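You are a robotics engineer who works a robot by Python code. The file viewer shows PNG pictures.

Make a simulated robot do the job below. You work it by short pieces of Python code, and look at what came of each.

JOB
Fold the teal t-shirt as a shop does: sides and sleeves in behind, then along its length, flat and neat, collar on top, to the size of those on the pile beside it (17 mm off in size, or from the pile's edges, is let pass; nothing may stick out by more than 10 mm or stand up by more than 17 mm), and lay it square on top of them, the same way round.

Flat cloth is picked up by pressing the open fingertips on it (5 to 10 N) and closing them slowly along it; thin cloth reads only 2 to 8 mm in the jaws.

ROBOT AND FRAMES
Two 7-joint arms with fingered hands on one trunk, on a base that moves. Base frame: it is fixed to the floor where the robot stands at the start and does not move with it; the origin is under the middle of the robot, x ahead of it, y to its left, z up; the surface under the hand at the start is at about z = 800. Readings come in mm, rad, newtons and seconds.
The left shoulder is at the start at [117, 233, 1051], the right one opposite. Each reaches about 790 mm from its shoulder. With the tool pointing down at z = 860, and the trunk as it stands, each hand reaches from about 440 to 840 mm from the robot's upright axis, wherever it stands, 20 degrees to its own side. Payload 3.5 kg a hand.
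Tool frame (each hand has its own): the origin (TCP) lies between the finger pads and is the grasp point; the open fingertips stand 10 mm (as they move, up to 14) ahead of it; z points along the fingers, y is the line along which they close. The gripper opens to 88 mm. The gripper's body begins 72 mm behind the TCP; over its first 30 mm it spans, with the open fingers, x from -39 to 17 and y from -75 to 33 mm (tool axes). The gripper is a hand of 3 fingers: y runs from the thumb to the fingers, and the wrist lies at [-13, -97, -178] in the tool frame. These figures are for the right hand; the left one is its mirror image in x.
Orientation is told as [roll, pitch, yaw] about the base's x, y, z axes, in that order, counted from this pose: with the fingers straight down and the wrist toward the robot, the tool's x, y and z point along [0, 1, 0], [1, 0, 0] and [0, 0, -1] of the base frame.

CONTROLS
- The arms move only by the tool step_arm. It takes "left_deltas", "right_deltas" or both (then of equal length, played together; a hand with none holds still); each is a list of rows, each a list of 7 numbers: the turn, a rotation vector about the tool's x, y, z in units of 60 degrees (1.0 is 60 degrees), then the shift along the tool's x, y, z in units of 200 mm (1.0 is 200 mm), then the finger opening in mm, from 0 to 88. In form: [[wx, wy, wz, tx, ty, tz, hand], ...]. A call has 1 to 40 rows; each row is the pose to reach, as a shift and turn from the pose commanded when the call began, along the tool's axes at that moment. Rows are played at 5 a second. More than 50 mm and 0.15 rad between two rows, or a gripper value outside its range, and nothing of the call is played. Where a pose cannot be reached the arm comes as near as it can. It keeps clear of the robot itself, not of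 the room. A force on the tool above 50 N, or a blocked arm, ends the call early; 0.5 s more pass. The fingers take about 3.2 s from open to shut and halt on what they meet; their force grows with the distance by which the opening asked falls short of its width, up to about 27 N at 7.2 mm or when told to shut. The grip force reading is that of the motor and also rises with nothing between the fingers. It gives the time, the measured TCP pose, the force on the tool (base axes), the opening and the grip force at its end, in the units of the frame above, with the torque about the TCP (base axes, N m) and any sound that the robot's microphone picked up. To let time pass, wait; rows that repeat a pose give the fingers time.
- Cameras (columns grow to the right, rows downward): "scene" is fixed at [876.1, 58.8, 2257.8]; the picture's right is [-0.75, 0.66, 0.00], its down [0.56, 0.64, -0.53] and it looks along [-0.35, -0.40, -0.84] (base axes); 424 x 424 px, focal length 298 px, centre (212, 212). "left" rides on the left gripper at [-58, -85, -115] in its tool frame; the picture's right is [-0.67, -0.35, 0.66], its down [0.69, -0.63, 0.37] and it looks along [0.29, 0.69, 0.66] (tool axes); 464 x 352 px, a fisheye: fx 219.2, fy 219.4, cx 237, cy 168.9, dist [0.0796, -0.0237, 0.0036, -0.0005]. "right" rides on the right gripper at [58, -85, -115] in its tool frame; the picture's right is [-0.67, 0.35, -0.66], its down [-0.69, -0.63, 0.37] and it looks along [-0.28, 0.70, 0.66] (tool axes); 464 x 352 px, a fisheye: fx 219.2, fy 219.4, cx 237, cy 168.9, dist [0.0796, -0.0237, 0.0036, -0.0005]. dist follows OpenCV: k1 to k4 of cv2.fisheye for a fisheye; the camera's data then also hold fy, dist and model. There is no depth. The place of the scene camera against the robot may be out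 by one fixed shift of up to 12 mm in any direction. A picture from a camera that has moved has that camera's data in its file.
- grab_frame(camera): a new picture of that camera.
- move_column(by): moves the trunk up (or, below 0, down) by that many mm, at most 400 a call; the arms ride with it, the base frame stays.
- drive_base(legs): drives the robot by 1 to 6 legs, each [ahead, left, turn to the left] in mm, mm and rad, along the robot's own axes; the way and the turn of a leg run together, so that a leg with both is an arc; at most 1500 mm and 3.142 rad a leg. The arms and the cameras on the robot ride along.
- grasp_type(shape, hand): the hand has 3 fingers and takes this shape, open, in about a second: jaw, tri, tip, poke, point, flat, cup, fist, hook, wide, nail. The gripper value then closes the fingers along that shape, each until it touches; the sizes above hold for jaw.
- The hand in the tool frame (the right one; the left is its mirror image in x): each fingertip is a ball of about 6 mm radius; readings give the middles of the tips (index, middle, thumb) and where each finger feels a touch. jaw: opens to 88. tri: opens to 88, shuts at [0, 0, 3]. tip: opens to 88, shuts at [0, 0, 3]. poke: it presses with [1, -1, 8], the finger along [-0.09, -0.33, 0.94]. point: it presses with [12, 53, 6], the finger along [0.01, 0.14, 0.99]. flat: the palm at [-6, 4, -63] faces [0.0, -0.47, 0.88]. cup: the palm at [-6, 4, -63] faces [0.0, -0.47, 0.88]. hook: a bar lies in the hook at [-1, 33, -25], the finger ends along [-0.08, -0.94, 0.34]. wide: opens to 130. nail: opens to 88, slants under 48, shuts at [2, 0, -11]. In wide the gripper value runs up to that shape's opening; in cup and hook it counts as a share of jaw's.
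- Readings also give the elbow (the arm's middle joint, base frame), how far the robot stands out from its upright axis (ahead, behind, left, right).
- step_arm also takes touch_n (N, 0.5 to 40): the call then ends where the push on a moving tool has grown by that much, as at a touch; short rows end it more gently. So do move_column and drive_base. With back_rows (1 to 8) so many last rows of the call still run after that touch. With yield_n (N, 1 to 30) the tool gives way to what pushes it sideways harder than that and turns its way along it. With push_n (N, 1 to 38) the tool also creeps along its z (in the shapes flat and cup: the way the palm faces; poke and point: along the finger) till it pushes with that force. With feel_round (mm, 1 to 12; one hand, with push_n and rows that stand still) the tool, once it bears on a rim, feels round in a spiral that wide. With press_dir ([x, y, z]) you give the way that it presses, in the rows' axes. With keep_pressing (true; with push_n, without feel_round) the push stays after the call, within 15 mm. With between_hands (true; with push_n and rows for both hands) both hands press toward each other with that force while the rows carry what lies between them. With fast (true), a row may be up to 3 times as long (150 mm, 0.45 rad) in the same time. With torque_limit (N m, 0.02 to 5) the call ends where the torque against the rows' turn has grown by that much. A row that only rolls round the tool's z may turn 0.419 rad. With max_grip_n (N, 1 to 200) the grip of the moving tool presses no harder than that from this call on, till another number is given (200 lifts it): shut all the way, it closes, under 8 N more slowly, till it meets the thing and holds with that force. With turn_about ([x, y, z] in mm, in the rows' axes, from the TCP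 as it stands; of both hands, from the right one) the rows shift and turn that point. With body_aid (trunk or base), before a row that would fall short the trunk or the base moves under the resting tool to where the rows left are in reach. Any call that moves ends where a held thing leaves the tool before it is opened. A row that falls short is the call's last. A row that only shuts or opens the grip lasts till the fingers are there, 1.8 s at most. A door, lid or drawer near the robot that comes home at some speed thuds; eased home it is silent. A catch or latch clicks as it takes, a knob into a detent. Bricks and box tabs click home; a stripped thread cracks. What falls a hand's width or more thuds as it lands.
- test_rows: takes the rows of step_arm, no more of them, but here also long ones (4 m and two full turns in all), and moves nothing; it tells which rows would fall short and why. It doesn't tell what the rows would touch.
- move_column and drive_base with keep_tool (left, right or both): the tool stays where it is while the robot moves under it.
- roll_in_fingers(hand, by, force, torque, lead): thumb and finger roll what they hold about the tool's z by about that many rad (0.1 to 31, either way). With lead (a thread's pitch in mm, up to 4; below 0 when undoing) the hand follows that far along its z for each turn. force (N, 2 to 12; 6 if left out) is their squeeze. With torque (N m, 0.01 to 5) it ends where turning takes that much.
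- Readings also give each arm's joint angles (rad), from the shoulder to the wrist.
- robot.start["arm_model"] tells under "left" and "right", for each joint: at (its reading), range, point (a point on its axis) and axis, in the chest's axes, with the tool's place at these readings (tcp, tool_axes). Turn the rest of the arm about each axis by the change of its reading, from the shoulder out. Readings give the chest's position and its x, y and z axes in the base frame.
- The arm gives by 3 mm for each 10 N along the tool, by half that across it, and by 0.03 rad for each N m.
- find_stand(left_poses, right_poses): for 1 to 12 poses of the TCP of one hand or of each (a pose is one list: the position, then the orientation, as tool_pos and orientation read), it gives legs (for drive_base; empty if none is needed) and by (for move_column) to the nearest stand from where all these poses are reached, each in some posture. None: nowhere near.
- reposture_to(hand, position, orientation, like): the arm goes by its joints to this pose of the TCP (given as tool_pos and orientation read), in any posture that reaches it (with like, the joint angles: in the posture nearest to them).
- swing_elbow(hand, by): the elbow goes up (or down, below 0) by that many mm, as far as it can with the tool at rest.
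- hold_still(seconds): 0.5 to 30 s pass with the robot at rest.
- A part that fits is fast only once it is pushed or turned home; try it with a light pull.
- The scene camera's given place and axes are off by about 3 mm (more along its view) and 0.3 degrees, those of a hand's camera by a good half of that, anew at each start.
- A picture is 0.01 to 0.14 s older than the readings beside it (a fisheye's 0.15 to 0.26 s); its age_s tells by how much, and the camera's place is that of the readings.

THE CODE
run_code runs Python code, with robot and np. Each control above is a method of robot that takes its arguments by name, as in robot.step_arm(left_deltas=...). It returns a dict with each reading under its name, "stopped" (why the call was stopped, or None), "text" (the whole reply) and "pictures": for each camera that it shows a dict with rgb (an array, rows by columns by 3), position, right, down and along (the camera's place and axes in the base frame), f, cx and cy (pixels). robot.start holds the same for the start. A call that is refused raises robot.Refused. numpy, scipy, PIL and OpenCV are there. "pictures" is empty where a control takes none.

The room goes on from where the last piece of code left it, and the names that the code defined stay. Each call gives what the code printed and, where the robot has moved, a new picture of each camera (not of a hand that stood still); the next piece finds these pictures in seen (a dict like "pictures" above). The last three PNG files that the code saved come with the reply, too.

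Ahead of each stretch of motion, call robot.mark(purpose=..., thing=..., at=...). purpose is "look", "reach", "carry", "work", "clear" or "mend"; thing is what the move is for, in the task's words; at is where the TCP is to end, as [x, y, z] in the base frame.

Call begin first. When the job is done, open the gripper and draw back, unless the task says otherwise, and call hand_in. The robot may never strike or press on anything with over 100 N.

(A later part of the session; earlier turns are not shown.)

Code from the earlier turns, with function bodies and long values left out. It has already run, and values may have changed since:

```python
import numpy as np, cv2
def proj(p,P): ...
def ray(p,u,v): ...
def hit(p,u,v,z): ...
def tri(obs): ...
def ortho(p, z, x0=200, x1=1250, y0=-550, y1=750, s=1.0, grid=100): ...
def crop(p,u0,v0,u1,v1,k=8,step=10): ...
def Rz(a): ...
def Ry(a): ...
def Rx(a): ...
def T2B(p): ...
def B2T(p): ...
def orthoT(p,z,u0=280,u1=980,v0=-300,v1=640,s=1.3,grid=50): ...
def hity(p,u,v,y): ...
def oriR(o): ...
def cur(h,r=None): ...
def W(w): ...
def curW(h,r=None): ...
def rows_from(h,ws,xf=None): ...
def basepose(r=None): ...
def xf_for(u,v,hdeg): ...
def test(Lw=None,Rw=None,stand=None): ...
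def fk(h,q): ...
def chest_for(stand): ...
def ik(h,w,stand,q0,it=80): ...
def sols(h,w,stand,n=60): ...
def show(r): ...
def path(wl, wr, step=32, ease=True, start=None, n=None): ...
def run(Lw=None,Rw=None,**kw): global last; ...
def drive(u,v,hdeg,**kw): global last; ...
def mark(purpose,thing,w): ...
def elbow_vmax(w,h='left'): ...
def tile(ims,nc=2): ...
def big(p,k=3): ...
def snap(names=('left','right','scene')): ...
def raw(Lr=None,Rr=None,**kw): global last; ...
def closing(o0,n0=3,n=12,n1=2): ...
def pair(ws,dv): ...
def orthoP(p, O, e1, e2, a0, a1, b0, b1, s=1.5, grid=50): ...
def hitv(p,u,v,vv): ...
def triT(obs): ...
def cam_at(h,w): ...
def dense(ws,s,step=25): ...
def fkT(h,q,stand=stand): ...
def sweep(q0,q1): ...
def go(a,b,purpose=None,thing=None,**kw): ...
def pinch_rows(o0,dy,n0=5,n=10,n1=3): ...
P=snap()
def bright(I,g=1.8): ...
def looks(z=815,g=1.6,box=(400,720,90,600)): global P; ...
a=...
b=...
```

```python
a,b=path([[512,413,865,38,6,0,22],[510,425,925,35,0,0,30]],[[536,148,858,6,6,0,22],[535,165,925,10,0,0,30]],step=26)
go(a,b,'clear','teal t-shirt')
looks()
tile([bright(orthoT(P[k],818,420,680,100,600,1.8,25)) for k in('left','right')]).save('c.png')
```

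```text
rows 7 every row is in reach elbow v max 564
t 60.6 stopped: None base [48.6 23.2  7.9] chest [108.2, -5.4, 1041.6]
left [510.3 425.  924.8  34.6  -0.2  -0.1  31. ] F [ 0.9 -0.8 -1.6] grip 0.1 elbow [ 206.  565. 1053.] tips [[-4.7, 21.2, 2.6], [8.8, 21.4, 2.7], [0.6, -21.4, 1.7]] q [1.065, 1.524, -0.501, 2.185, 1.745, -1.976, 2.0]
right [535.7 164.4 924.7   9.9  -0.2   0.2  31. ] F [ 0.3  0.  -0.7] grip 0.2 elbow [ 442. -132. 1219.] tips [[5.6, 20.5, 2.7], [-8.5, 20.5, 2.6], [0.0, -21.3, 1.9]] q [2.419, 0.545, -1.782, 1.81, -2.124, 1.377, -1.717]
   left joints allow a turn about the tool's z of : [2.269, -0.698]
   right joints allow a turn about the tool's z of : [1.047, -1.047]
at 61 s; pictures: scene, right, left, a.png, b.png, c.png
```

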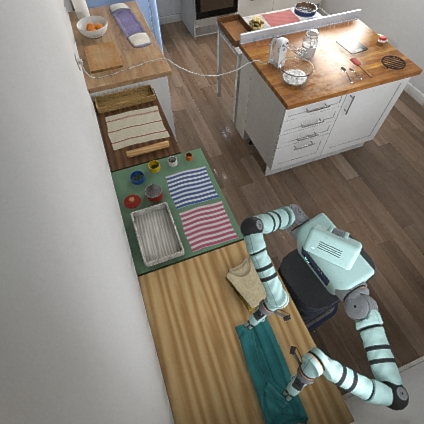

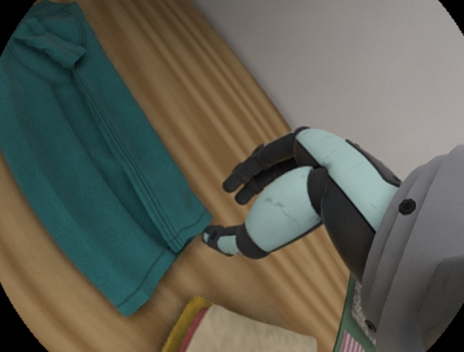

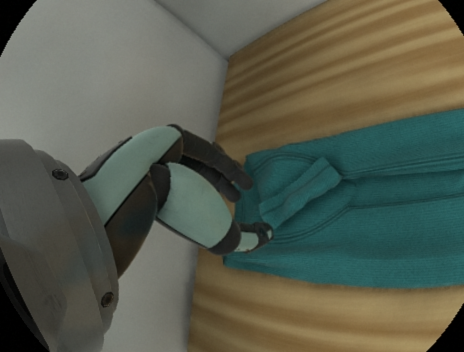

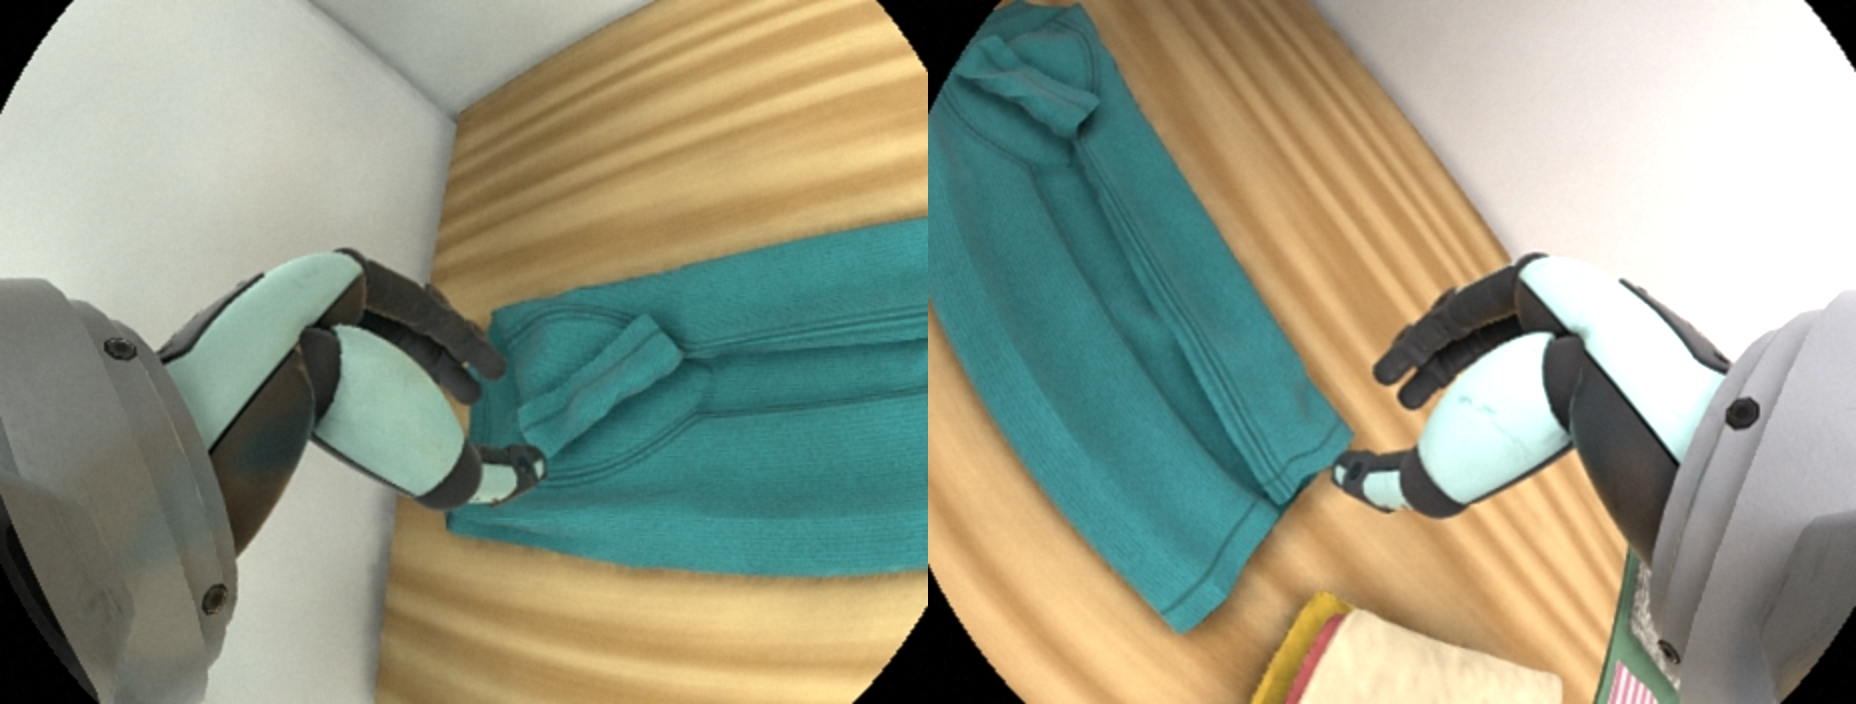

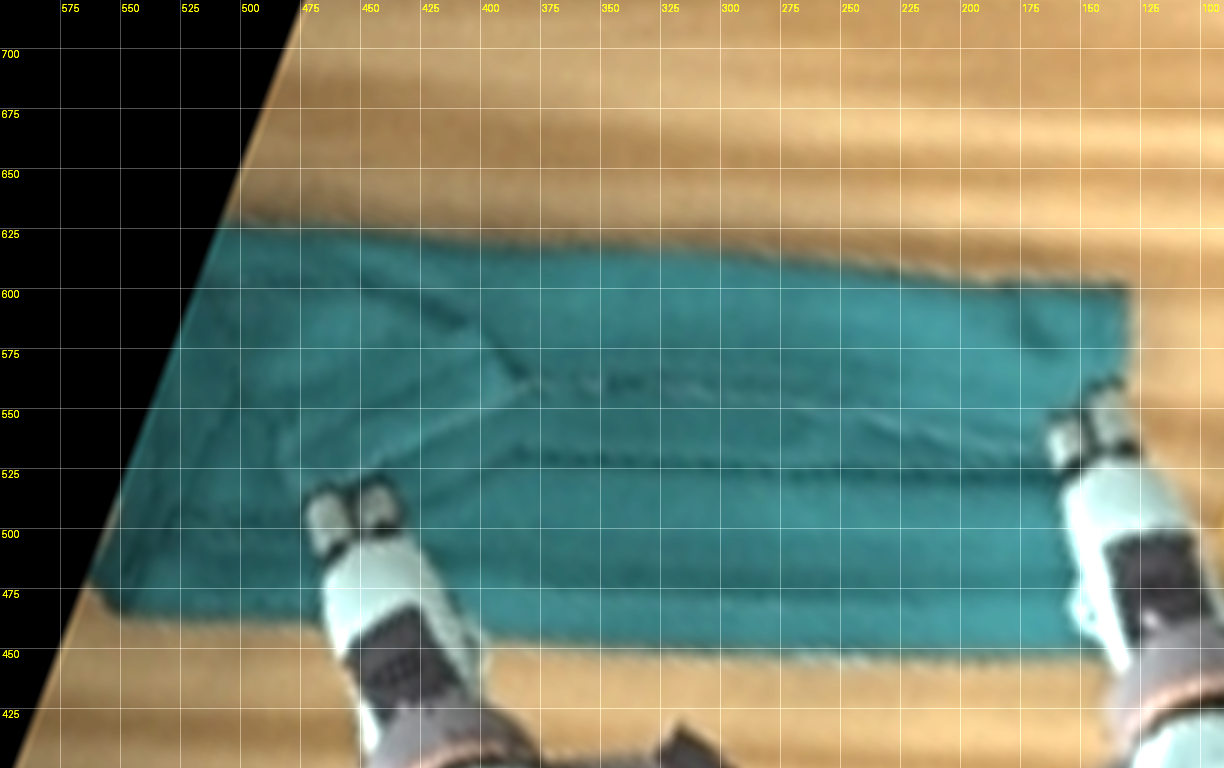

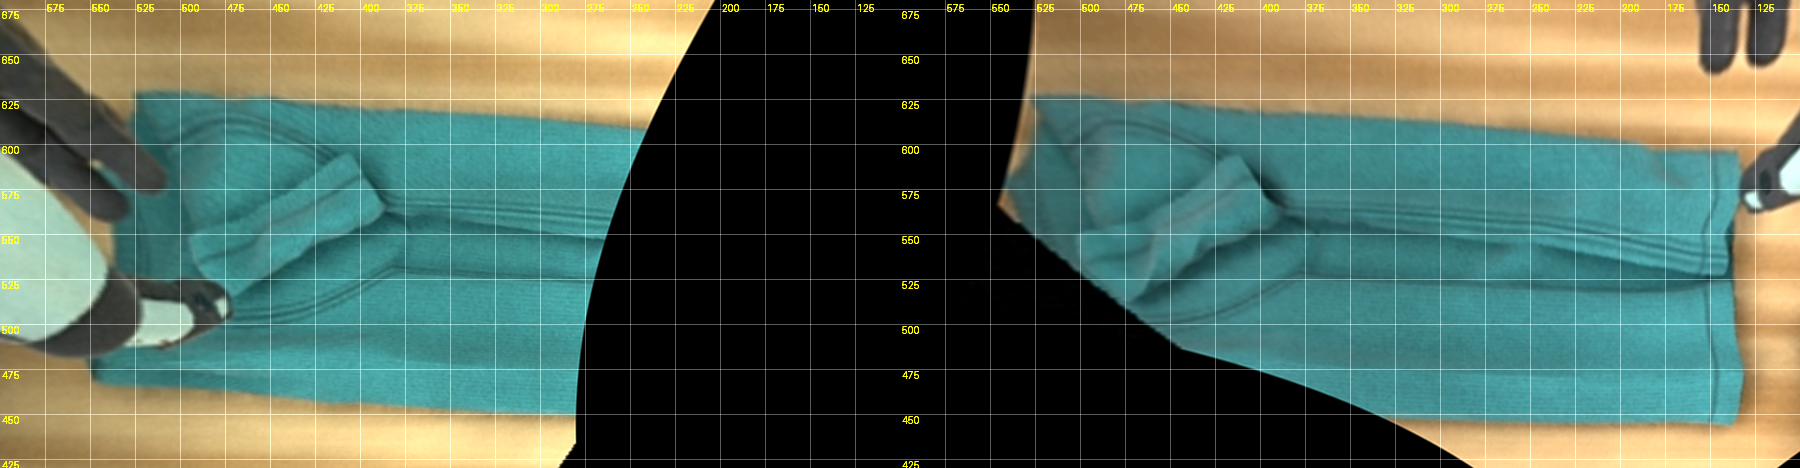

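```python
P4=P
bright(crop(P['left'],230,130,380,260,8),2.2).save('a.png')
bright(crop(P['right'],0,0,130,110,9),2.2).save('b.png')
for n,l,r in [('free corner low',(323.5,156.5),(86,49)),('free corner up',(259,205),(33.5,18.5)),('fold low',(341,176),(74,67.5)),('fold up',(272,229),(15,38)),('armpit1',(348,207),(51,84)),('sh corner',(246,156),(76,2))]:
    print(n,triT([(P['left'],*l),(P['right'],*r)]))
```

```text
free corner low (array([585.2, 399.6, 833.6]), [array([0. , 0.4]), array([ 0.4, -0.1])])
free corner up (array([544.8, 488.7, 826. ]), [array([0., 0.]), array([ 0., -0.])])
fold low (array([564.2, 386. , 821.1]), [array([-0. ,  0.4]), array([ 0.4, -0.1])])
fold up (array([516.8, 479.3, 808.5]), [array([-0. ,  0.3]), array([ 0.3, -0.1])])
armpit1 (array([534. , 385.1, 805.8]), [array([-0. ,  0.4]), array([ 0.4, -0.1])])
sh corner (array([626.8, 523.8, 818.2]), [array([0., 0.]), array([ 0., -0.])])
at 61 s; pictures: a.png, b.png
```

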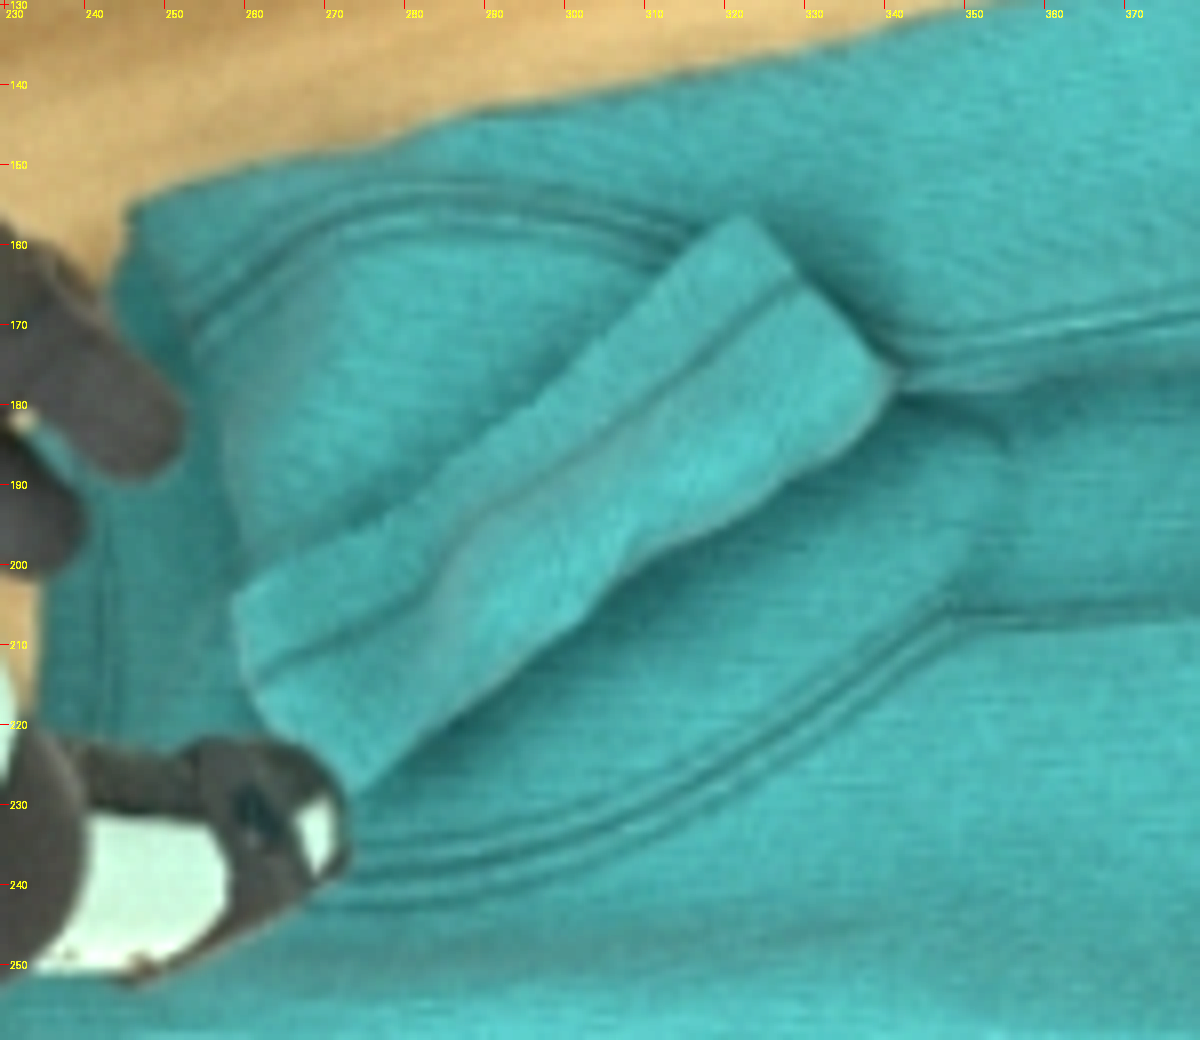

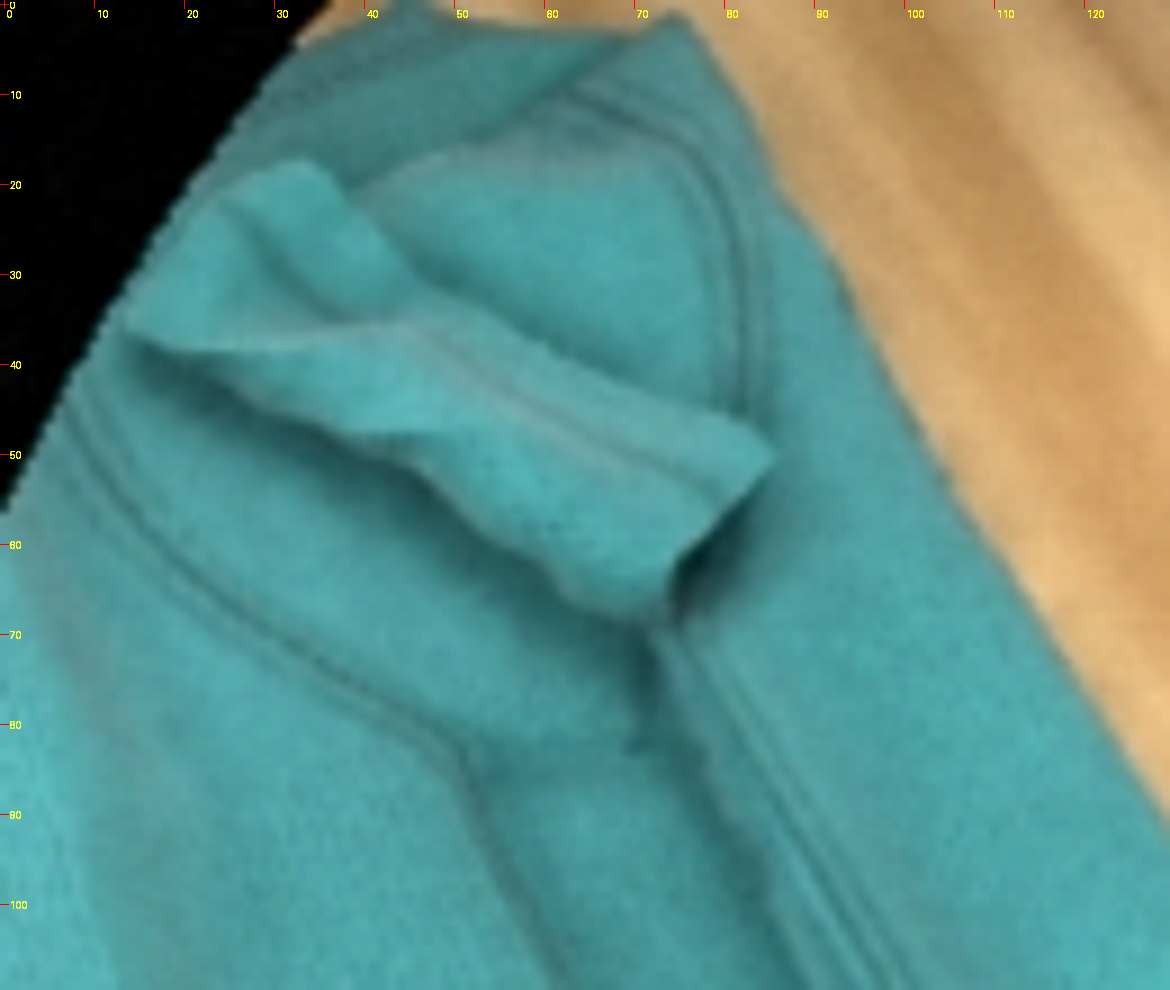

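```python
def by_tip(ft,yaw,tilt,op,roll=0,hand='left'):
    # TCP waypoint that puts the middle of the two fingertips at ft
    w=[0,0,0,yaw,tilt,roll,op];_,Rm=W(w)
    off=B2T(Rm@np.array([2 if hand=='left' else -2,op/2+6,3]))
    return [*(np.array(ft)-off),yaw,tilt,roll,op]
nrm=np.array([.91,.41]);e0=np.array([572,430.])
def cf(d,z,tilt=-12): return by_tip([*(e0+nrm*d),z],24,tilt,54)
a,_=path([cf(10,880,-8),cf(17,845),cf(15,823)],None,step=22)
sw=[cf(8,822),cf(1,822),cf(-6,824),cf(-13,828),cf(-20,833),cf(-28,837),cf(-37,838),cf(-46,836),cf(-55,832),cf(-64,829)]
print(test(list(a)+sw))
go(a,None,'mend','teal t-shirt: turn the cuff flat')
P=snap(('left','right'))
tile([bright(crop(P['left'],180,90,380,290,4),2.2),bright(crop(P['right'],0,0,100,100,8),2.2)]).save('a.png')
```

```text
every row is in reach
rows 9 every row is in reach elbow v max 563
t 62.8 stopped: None base [48.6 23.2  7.9] chest [108.5, -5.5, 1041.6]
left [557.8 421.6 832.8  24.2 -11.8  -0.   51.8] F [1.2 0.6 0.7] grip 0.1 elbow [247. 545. 985.] tips [[-4.3, 33.3, 2.8], [9.7, 33.1, 2.9], [0.4, -32.8, 2.7]] q [1.005, 1.262, -0.562, 1.868, 1.628, -1.829, 1.585]
right [535.8 164.3 924.6   9.9  -0.2   0.2  31. ] F [ 0.2 -0.  -0.8] grip 0.0 elbow [ 442. -132. 1219.] tips [[5.6, 20.5, 2.7], [-8.5, 20.5, 2.6], [0.5, -21.7, 2.8]] q [2.419, 0.545, -1.782, 1.812, -2.126, 1.377, -1.716]
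   left joints allow a turn about the tool's z of : [2.094, -1.047]
at 63 s; pictures: scene, left, a.png
```

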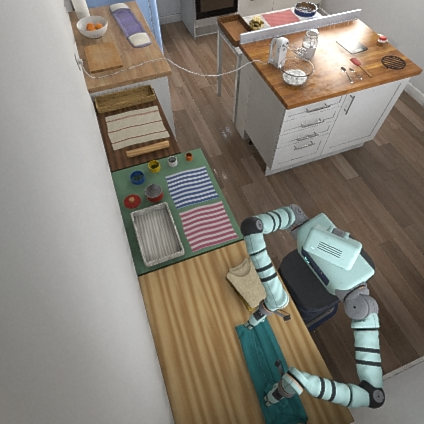

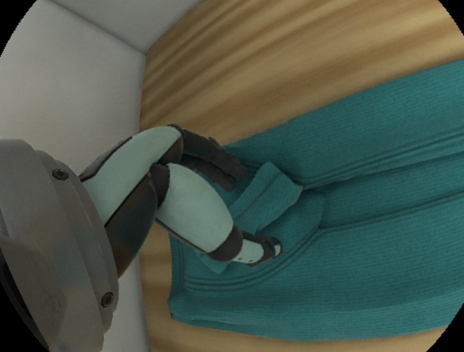

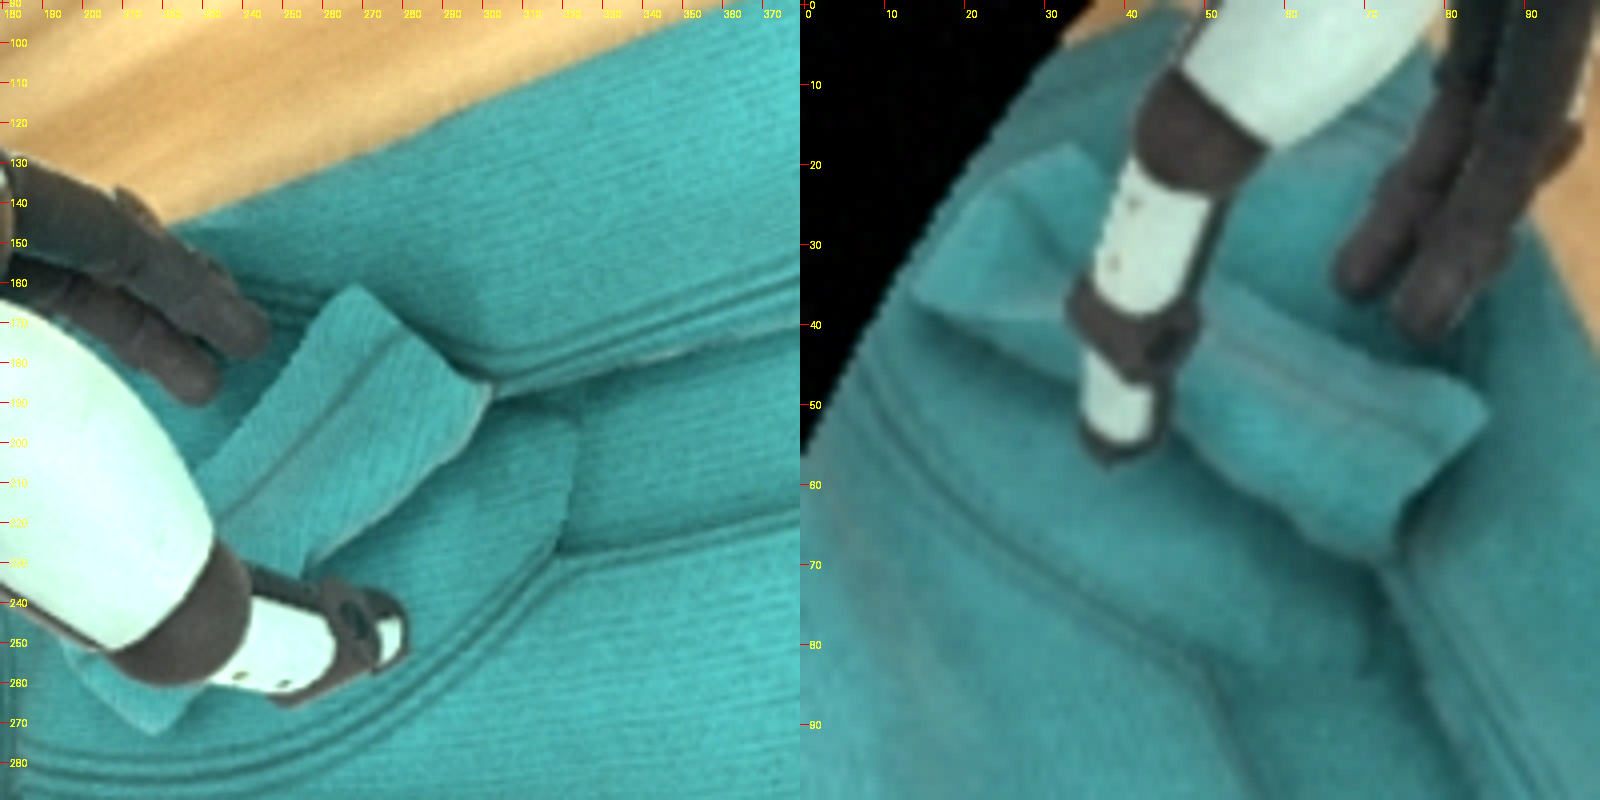

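```python
go(np.array(sw),None,'mend','teal t-shirt: turn the cuff flat')
P=snap(('left','right'))
tile([bright(crop(P['left'],180,90,380,290,4),2.2),bright(crop(P['right'],0,0,100,100,8),2.2)]).save('a.png')
```

```text
rows 10 every row is in reach elbow v max 563
t 65.2 stopped: None base [48.6 23.2  7.9] chest [107.2, -5.2, 1043.6]
left [485.7 389.4 838.9  24.2 -11.7  -0.   51.8] F [1.5 0.8 0. ] grip 0.0 elbow [ 207.  563. 1010.] tips [[-4.3, 33.3, 2.8], [9.7, 33.1, 2.9], [0.4, -32.8, 2.7]] q [0.892, 1.412, -0.525, 2.194, 1.684, -1.84, 1.812]
right [535.7 164.3 924.6   9.9  -0.2   0.2  31. ] F [ 0.1  0.3 -0.3] grip 0.2 elbow [ 441. -131. 1220.] tips [[5.6, 20.5, 2.7], [-8.5, 20.5, 2.6], [0.5, -21.7, 2.8]] q [2.412, 0.543, -1.785, 1.808, -2.129, 1.374, -1.714]
   left joints allow a turn about the tool's z of : [2.094, -0.873]
at 65 s; pictures: scene, left, a.png
```

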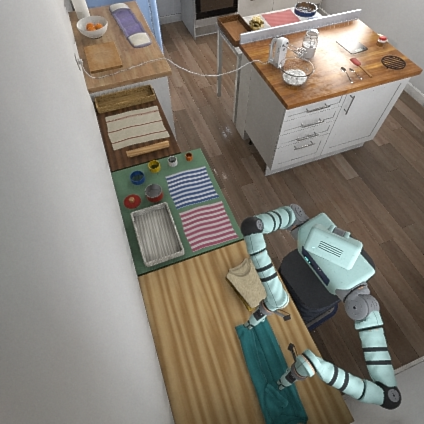

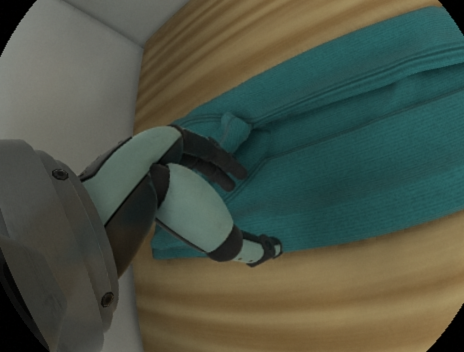

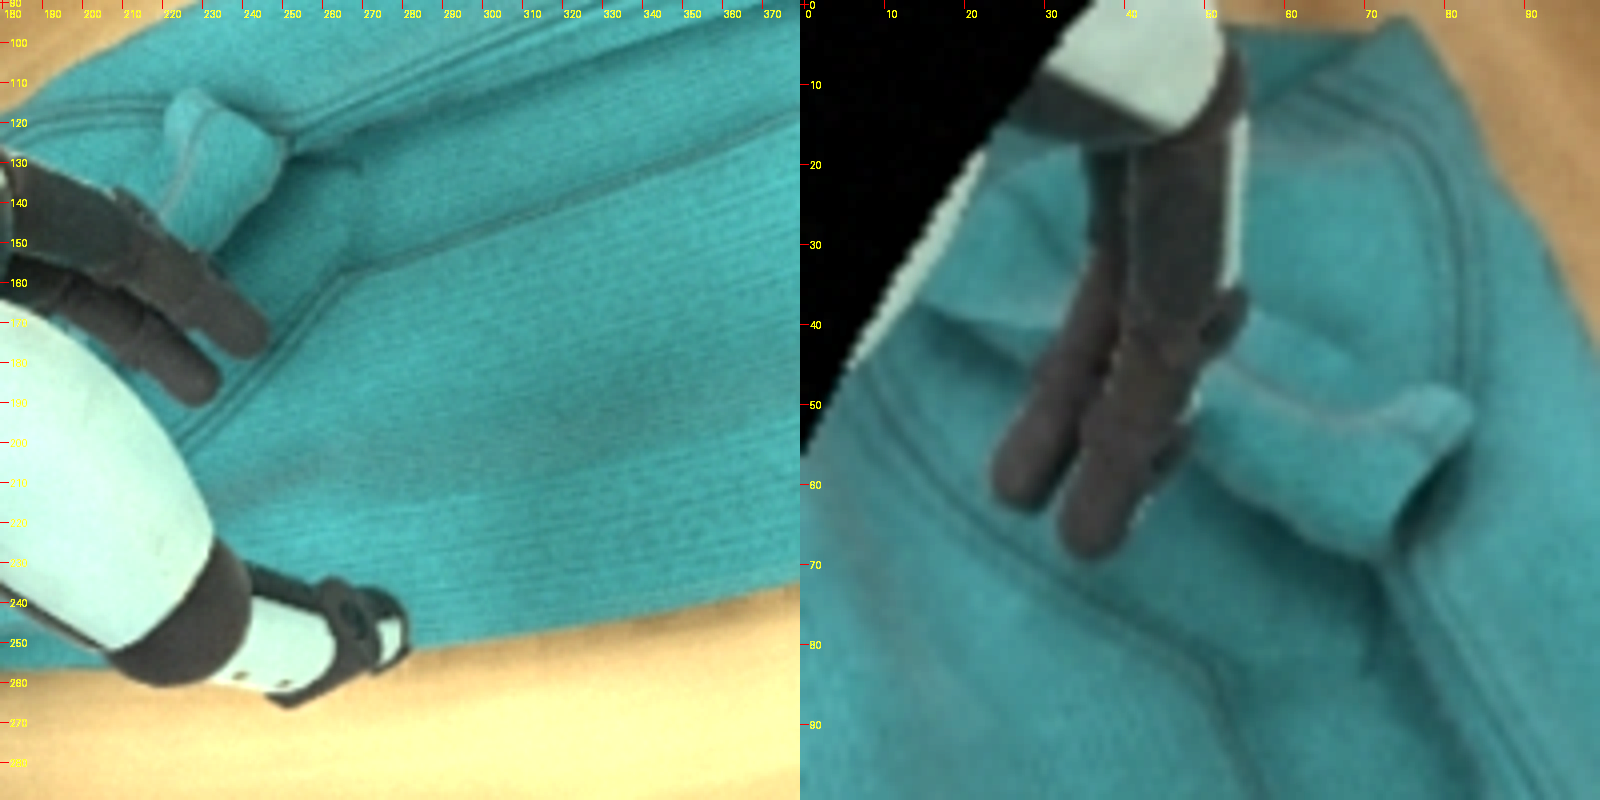

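```python
a,_=path([[495,393,868,24,-8,0,45],[545,415,885,24,0,0,36]],None,step=22)
go(a,None,'mend','teal t-shirt: turn the cuff flat')
P=snap(('left','right'));P5=P
tile([bright(crop(P['left'],220,130,360,270,6),2.2),bright(crop(P['right'],0,0,105,105,8),2.2)]).save('a.png')
tile([bright(orthoT(P[k],826,490,640,350,540,4.5,10),2.2) for k in('left','right')]).save('c.png')
```

```text
rows 7 every row is in reach elbow v max 563
t 67.0 stopped: None base [48.6 23.2  7.9] chest [107.6, -5.3, 1043.6]
left [546.1 415.1 884.4  23.7  -0.6  -0.1  35.2] F [-0.6 -0.2  0.2] grip 0.1 elbow [ 225.  557. 1010.] tips [[-5.3, 23.8, 3.2], [8.7, 24.4, 3.0], [-0.1, -24.4, 3.2]] q [0.979, 1.368, -0.49, 2.075, 1.543, -1.812, 1.695]
right [535.8 164.3 924.5   9.9  -0.2   0.2  31. ] F [ 0.2  0.2 -0.8] grip 0.1 elbow [ 441. -131. 1220.] tips [[5.6, 20.5, 2.7], [-8.5, 20.5, 2.6], [0.5, -21.7, 2.8]] q [2.412, 0.543, -1.785, 1.808, -2.129, 1.374, -1.714]
   left joints allow a turn about the tool's z of : [2.269, -0.873]
at 67 s; pictures: scene, left, a.png, c.png
```

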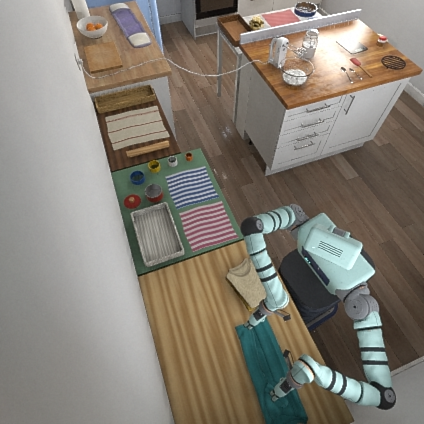

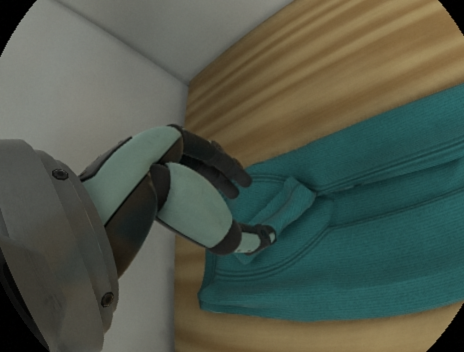

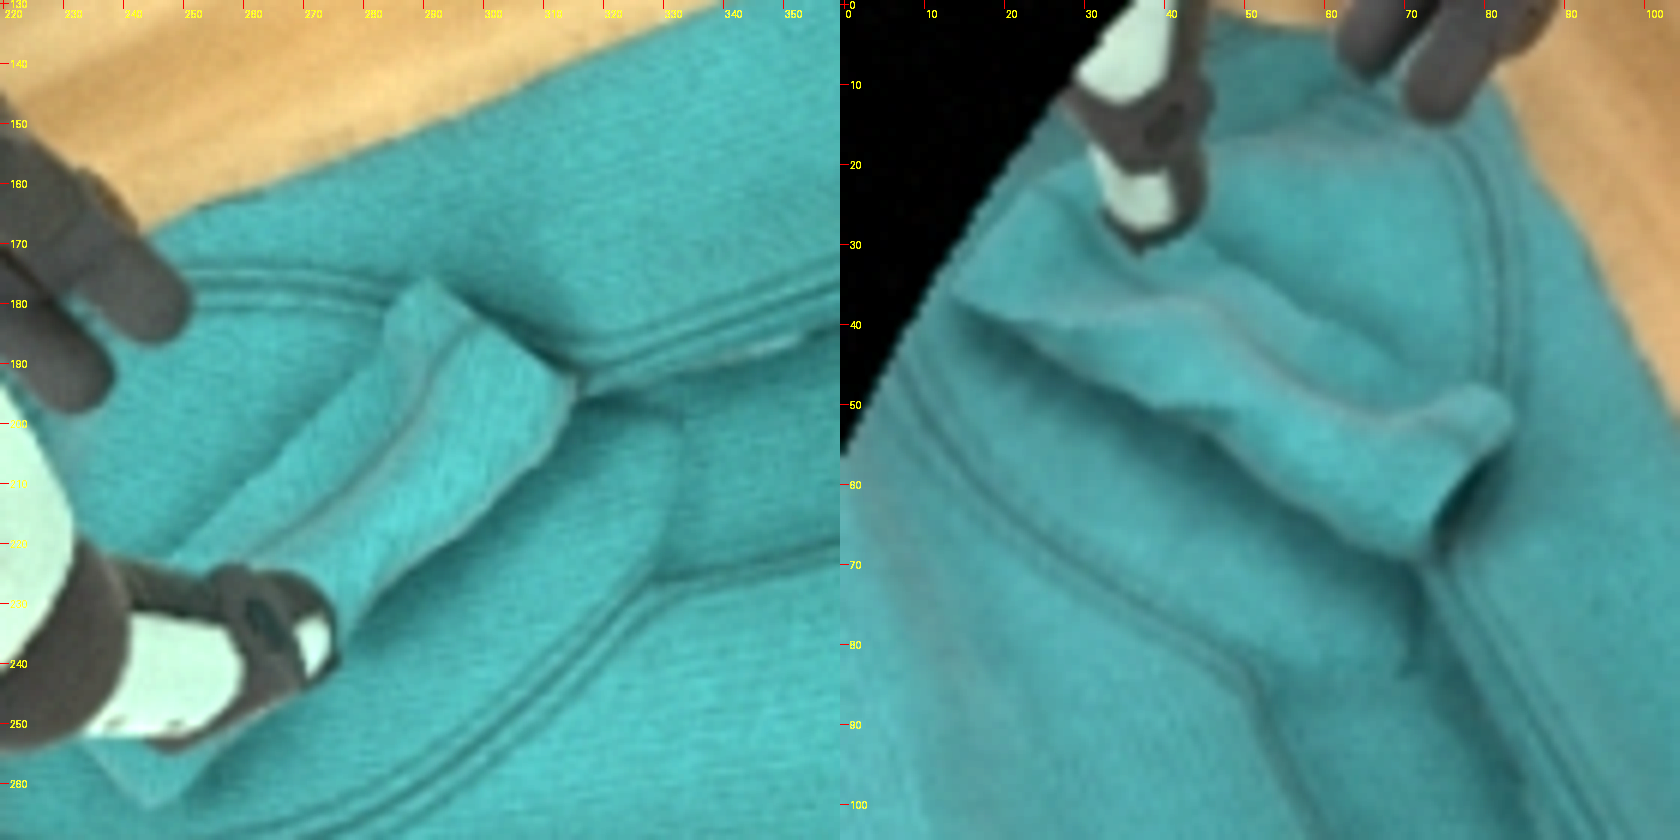

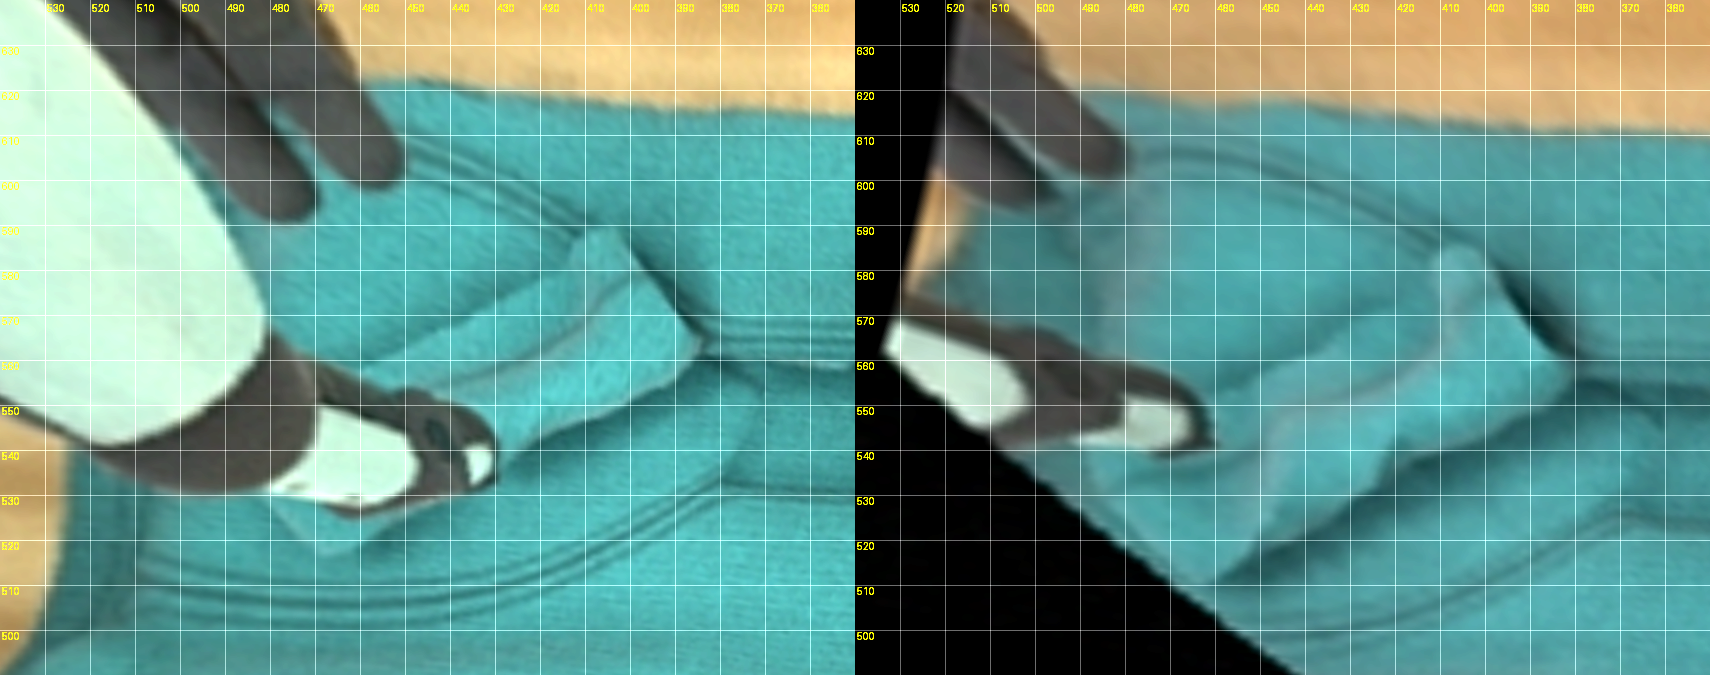

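```python
for n,l,r in [('corner',(291,176),(82.5,49.5)),('stitch at side',(299.5,182),(79,54.5)),('fold low',(316,192),(73,69)),('fold up',(244,264.5),(13.5,36.5)),('armpit1',(328,227),(51,84)),('sleeve1 low',(333,202),(71,83))]:
    print(n,triT([(P['left'],*l),(P['right'],*r)]))
# dense height from two views by plane sweep
def heightmap(cams,box,zs,s=1.0,win=13):
    u0,u1,v0,v1=box; us=np.arange(u1,u0,-1/s);vs=np.arange(v1,v0,-1/s);U,V=np.meshgrid(us,vs,indexing='ij')
    sc=[]
    G=[np.log(cv2.cvtColor(c['rgb'],cv2.COLOR_RGB2GRAY).astype(np.float32)+5) for c in cams]
    for z in zs:
        X=T2B(np.stack([U,V,np.full_like(U,z)],-1));ims=[]
        for c,g in zip(cams,G):
            uv=proj(c,X).astype(np.float32);i=cv2.remap(g,uv[...,0],uv[...,1],cv2.INTER_CUBIC);i=cv2.GaussianBlur(i,(0,0),1.0*s);i=i-cv2.GaussianBlur(i,(0,0),5*s)
            ims.append(i/np.sqrt(cv2.GaussianBlur(i*i,(0,0),win*s/2)+1e-5))
        sc.append(np.mean([cv2.GaussianBlur(ims[i]*ims[j],(0,0),win*s/2) for i in range(len(ims)) for j in range(i)],0))
    sc=np.array(sc);return us,vs,np.array(zs)[sc.argmax(0)],sc.max(0)
us,vs,H,Q=heightmap([P4['left'],P5['left'],P5['right']],(480,630,340,470),np.arange(800,845,1.),win=9)
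np.set_printoptions(precision=0,linewidth=200)
print('   ',vs[::10])
for i in range(0,len(us),8): print(us[i],np.where(Q[i,::10]>.5,H[i,::10],0))
np.set_printoptions(precision=1)
```

```text
corner (array([583. , 400.9, 833.1]), [array([0.4, 2.3]), array([ 1.6, -0.6])])
stitch at side (array([574.6, 394.2, 832.7]), [array([0.3, 2. ]), array([ 1.4, -0.5])])
fold low (array([565.7, 386.1, 818.6]), [array([0.3, 2.6]), array([ 1.8, -0.6])])
fold up (array([518. , 486.1, 805.1]), [array([-0.6,  1.4]), array([1.1, 0.2])])
armpit1 (array([536.7, 387.4, 802.1]), [array([-0.1,  1.7]), array([ 1.2, -0.2])])
sleeve1 low (array([557.9, 376.2, 805.5]), [array([0. , 0.6]), array([ 0.4, -0.1])])
    [470. 460. 450. 440. 430. 420. 410. 400. 390. 380. 370. 360. 350.]
630.0 [813. 819.   0. 819. 815. 813. 813. 809. 808. 833. 808. 808. 807.]
622.0 [  0.   0.   0.   0.   0.   0.   0. 828. 830. 830. 829. 811. 826.]
614.0 [  0.   0.   0.   0.   0.   0.   0.   0. 836.   0. 836.   0. 833.]
606.0 [  0.   0. 800.   0.   0.   0.   0.   0.   0.   0.   0.   0.   0.]
598.0 [839.   0.   0. 811.   0. 814.   0.   0.   0.   0.   0.   0.   0.]
590.0 [  0.   0.   0. 820. 828. 818. 822.   0.   0.   0.   0.   0.   0.]
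582.0 [  0.   0. 807. 811. 836. 844. 843. 827.   0.   0.   0.   0.   0.]
574.0 [817. 807. 811. 815.   0.   0.   0.   0. 830. 824.   0.   0.   0.]
566.0 [810. 811. 813. 810. 814. 820.   0.   0. 830. 833. 800. 800.   0.]
558.0 [  0.   0.   0.   0. 800. 804. 805. 809. 813. 808. 800. 807. 810.]
550.0 [  0.   0.   0.   0. 802. 805. 809. 812. 802. 811. 800. 808. 800.]
542.0 [  0.   0.   0. 810. 809. 814. 800. 802. 805. 801. 801. 815. 800.]
534.0 [  0.   0.   0. 811. 800. 800. 802. 801. 803. 806. 800. 800. 800.]
526.0 [803. 807.   0. 804. 800. 802. 801. 804. 804. 807.   0.   0.   0.]
518.0 [806. 800. 802. 812.   0. 802. 801. 804.   0.   0.   0.   0.   0.]
510.0 [  0.   0.   0.   0.   0. 802. 805.   0.   0.   0. 808.   0.   0.]
502.0 [0. 0. 0. 0. 0. 0. 0. 0. 0. 0. 0. 0. 0.]
494.0 [  0.   0.   0.   0.   0.   0. 808. 818. 826.   0.   0.   0.   0.]
486.0 [  0.   0.   0.   0.   0.   0. 800. 814. 800. 800. 815.   0. 800.]
at 67 s; pictures: none, as the robot has not moved
```

```python
n2=np.array([.866,.5]);t2=np.array([-.5,.866]);k0=np.array([584,400.5])+4*t2
def kk(d,z,tilt,op,t=0): return [*(k0+n2*d+t2*t),z,30,tilt,0,op]
a,_=path([kk(4,862,-24,25),kk(4,840,-30,22),kk(1,832.5,-30,22)],None,step=20)
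cl=[kk(-2,832,-30,22),kk(-5,832,-30,18),kk(-7,832.5,-30,13),kk(-8,833.5,-30,8),kk(-8,834,-30,4),kk(-8,834,-30,0),kk(-8,834,-30,0)]
go(np.vstack([a,cl]),None,'mend','teal t-shirt: pinch the corner of the turned cuff')
P=snap(('left','right'))
tile([bright(crop(P['left'],180,130,320,270,6),2.2),bright(crop(P['right'],0,0,105,105,8),2.2)]).save('a.png')
```

```text
rows 16 every row is in reach elbow v max 556
t 70.9 stopped: None base [48.6 23.2  7.9] chest [107.9, -5.5, 1043.3]
left [574.3 399.9 833.8  30.2 -29.6   0.3   4.5] F [ 2.4  1.2 -2.3] grip 27.1 elbow [303. 512. 991.] tips [[-5.3, 5.0, 2.2], [8.2, 2.3, -0.5], [-0.1, 3.8, -2.8]] q [1.229, 1.11, -0.7, 1.532, 1.97, -2.093, 1.689]
right [535.7 164.3 924.6   9.9  -0.2   0.2  31. ] F [-0.2 -0.2 -0.1] grip 0.2 elbow [ 441. -131. 1220.] tips [[5.6, 20.5, 2.7], [-8.5, 20.5, 2.6], [0.5, -21.7, 2.8]] q [2.414, 0.543, -1.784, 1.81, -2.129, 1.375, -1.712]
   left_mean force : [2.74, 0.29, -2.35]
   right_mean force : [-0.1, 0.18, -0.17]
   left joints allow a turn about the tool's z of : [1.745, -1.396]
at 71 s; pictures: scene, left, a.png
```

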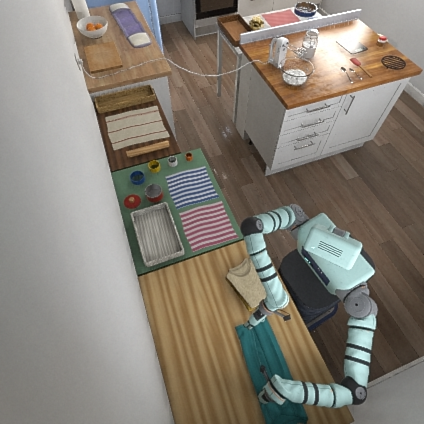

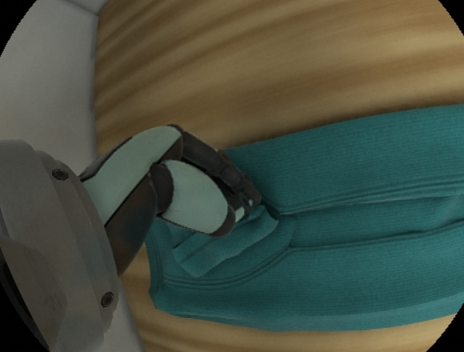

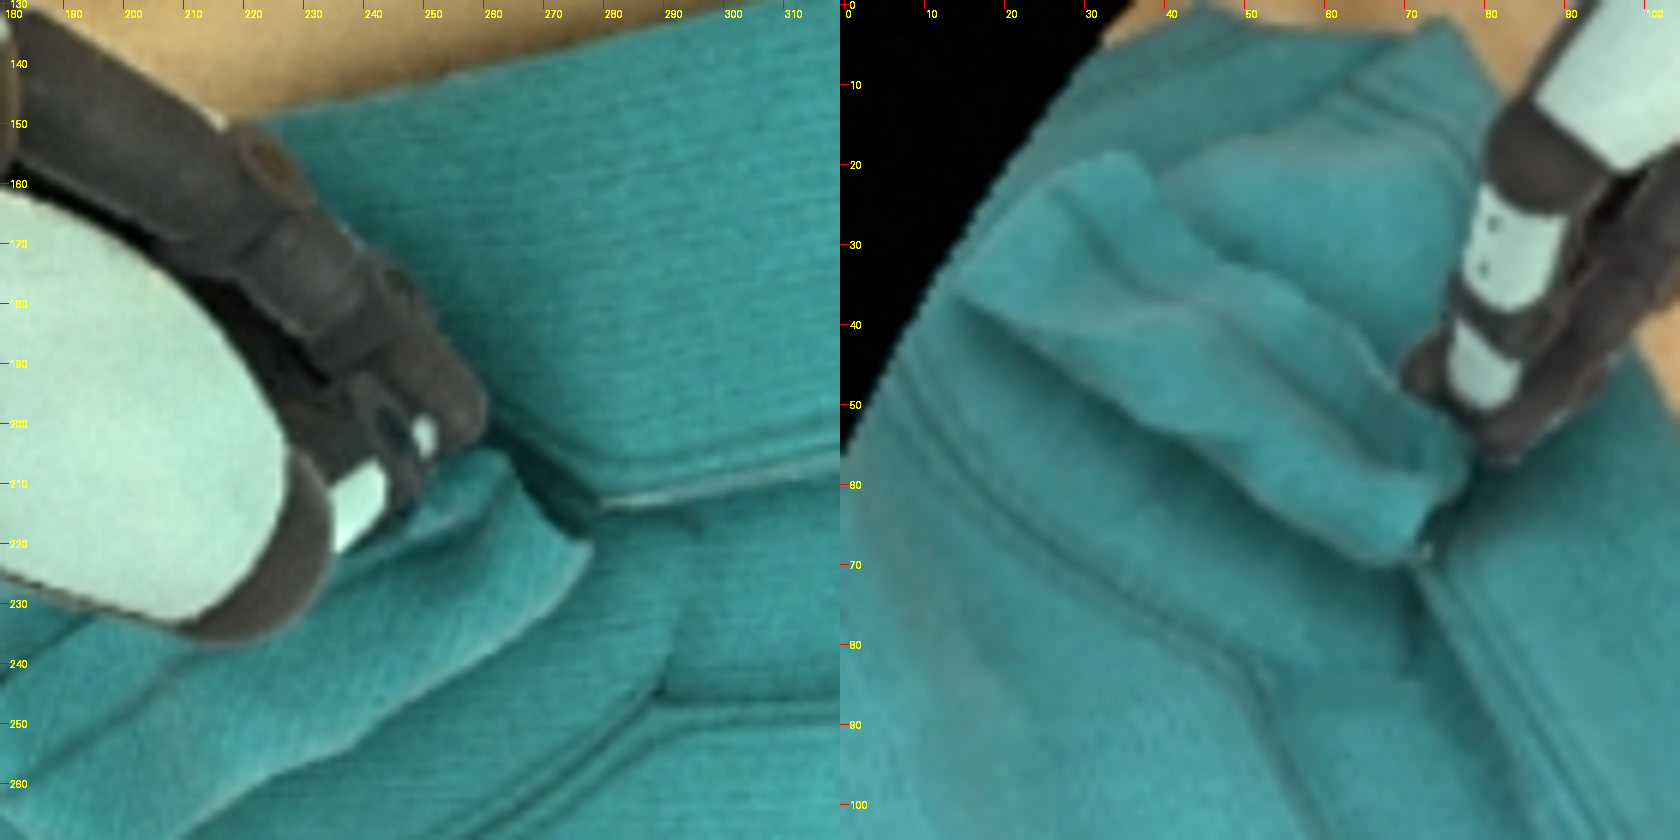

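```python
a,_=path([[582,412,852,30,-20,0,8],[581,440,846,30,-4,0,8],[579,447,820,30,0,0,8]],None,step=20)
go(a,None,'mend','teal t-shirt: smooth the cuff flat')
def spread_rows(o0,o1,n0=5,n=16,k=0.5):
    r=[[0,0,0,0,0,0,o0]]*n0
    r+=[[0,0,0,0,-k*(o1-o0)*t/200,0,o0+(o1-o0)*t] for t in np.linspace(0,1,n+1)[1:]]
    return r+[r[-1]]
raw(spread_rows(8,84),None,push_n=4)
P=snap(('left','right'))
tile([bright(crop(P['left'],180,130,360,310,5),2.2),bright(crop(P['right'],0,0,112,112,8),2.2)]).save('a.png')
```

```text
rows 9 every row is in reach elbow v max 552
t 73.2 stopped: None base [48.6 23.2  7.9] chest [107.6, -5.3, 1043.4]
left [578.9 446.9 820.5  29.9  -0.4   0.   10.2] F [ 1.5 -0.3  1.1] grip 7.1 elbow [236. 547. 972.] tips [[-5.0, 6.2, 1.8], [9.6, 8.7, 1.6], [-0.5, -6.2, 0.6]] q [0.918, 1.25, -0.553, 1.892, 1.314, -1.698, 1.653]
right [535.7 164.3 924.7   9.9  -0.2   0.2  31. ] F [-0.2  0.  -0.2] grip 0.0 elbow [ 441. -131. 1220.] tips [[5.6, 20.5, 2.7], [-8.5, 20.5, 2.6], [0.5, -21.7, 2.8]] q [2.412, 0.543, -1.784, 1.81, -2.129, 1.374, -1.714]
   left joints allow a turn about the tool's z of : [2.618, -0.873]
t 73.9 stopped: stopped in row 1 (left hand): the held thing left the tool; the commanded pose is now the measured one base [48.6 23.2  7.9] chest [107.6, -5.3, 1043.4]
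left [579.1 447.5 820.4  29.9  -0.4   0.    8.5] F [0.4 0.1 1.1] grip 0.1 elbow [236. 547. 972.] tips [[-5.2, 10.2, 2.8], [9.5, 9.0, 3.1], [-0.2, -10.7, 1.8]] q [0.918, 1.25, -0.553, 1.89, 1.314, -1.696, 1.651]
right [535.7 164.4 924.6   9.9  -0.2   0.2  31. ] F [-0.1  0.2 -0.3] grip 0.1 elbow [ 441. -131. 1220.] tips [[5.6, 20.5, 2.7], [-8.5, 20.5, 2.6], [0.5, -21.7, 2.8]] q [2.412, 0.543, -1.784, 1.81, -2.129, 1.374, -1.714]
   left joints allow a turn about the tool's z of : [2.618, -0.873]
   stopped in row 1 (left hand) : the held thing left the tool; the commanded pose is now the measured one
at 74 s; pictures: scene, left, a.png
```

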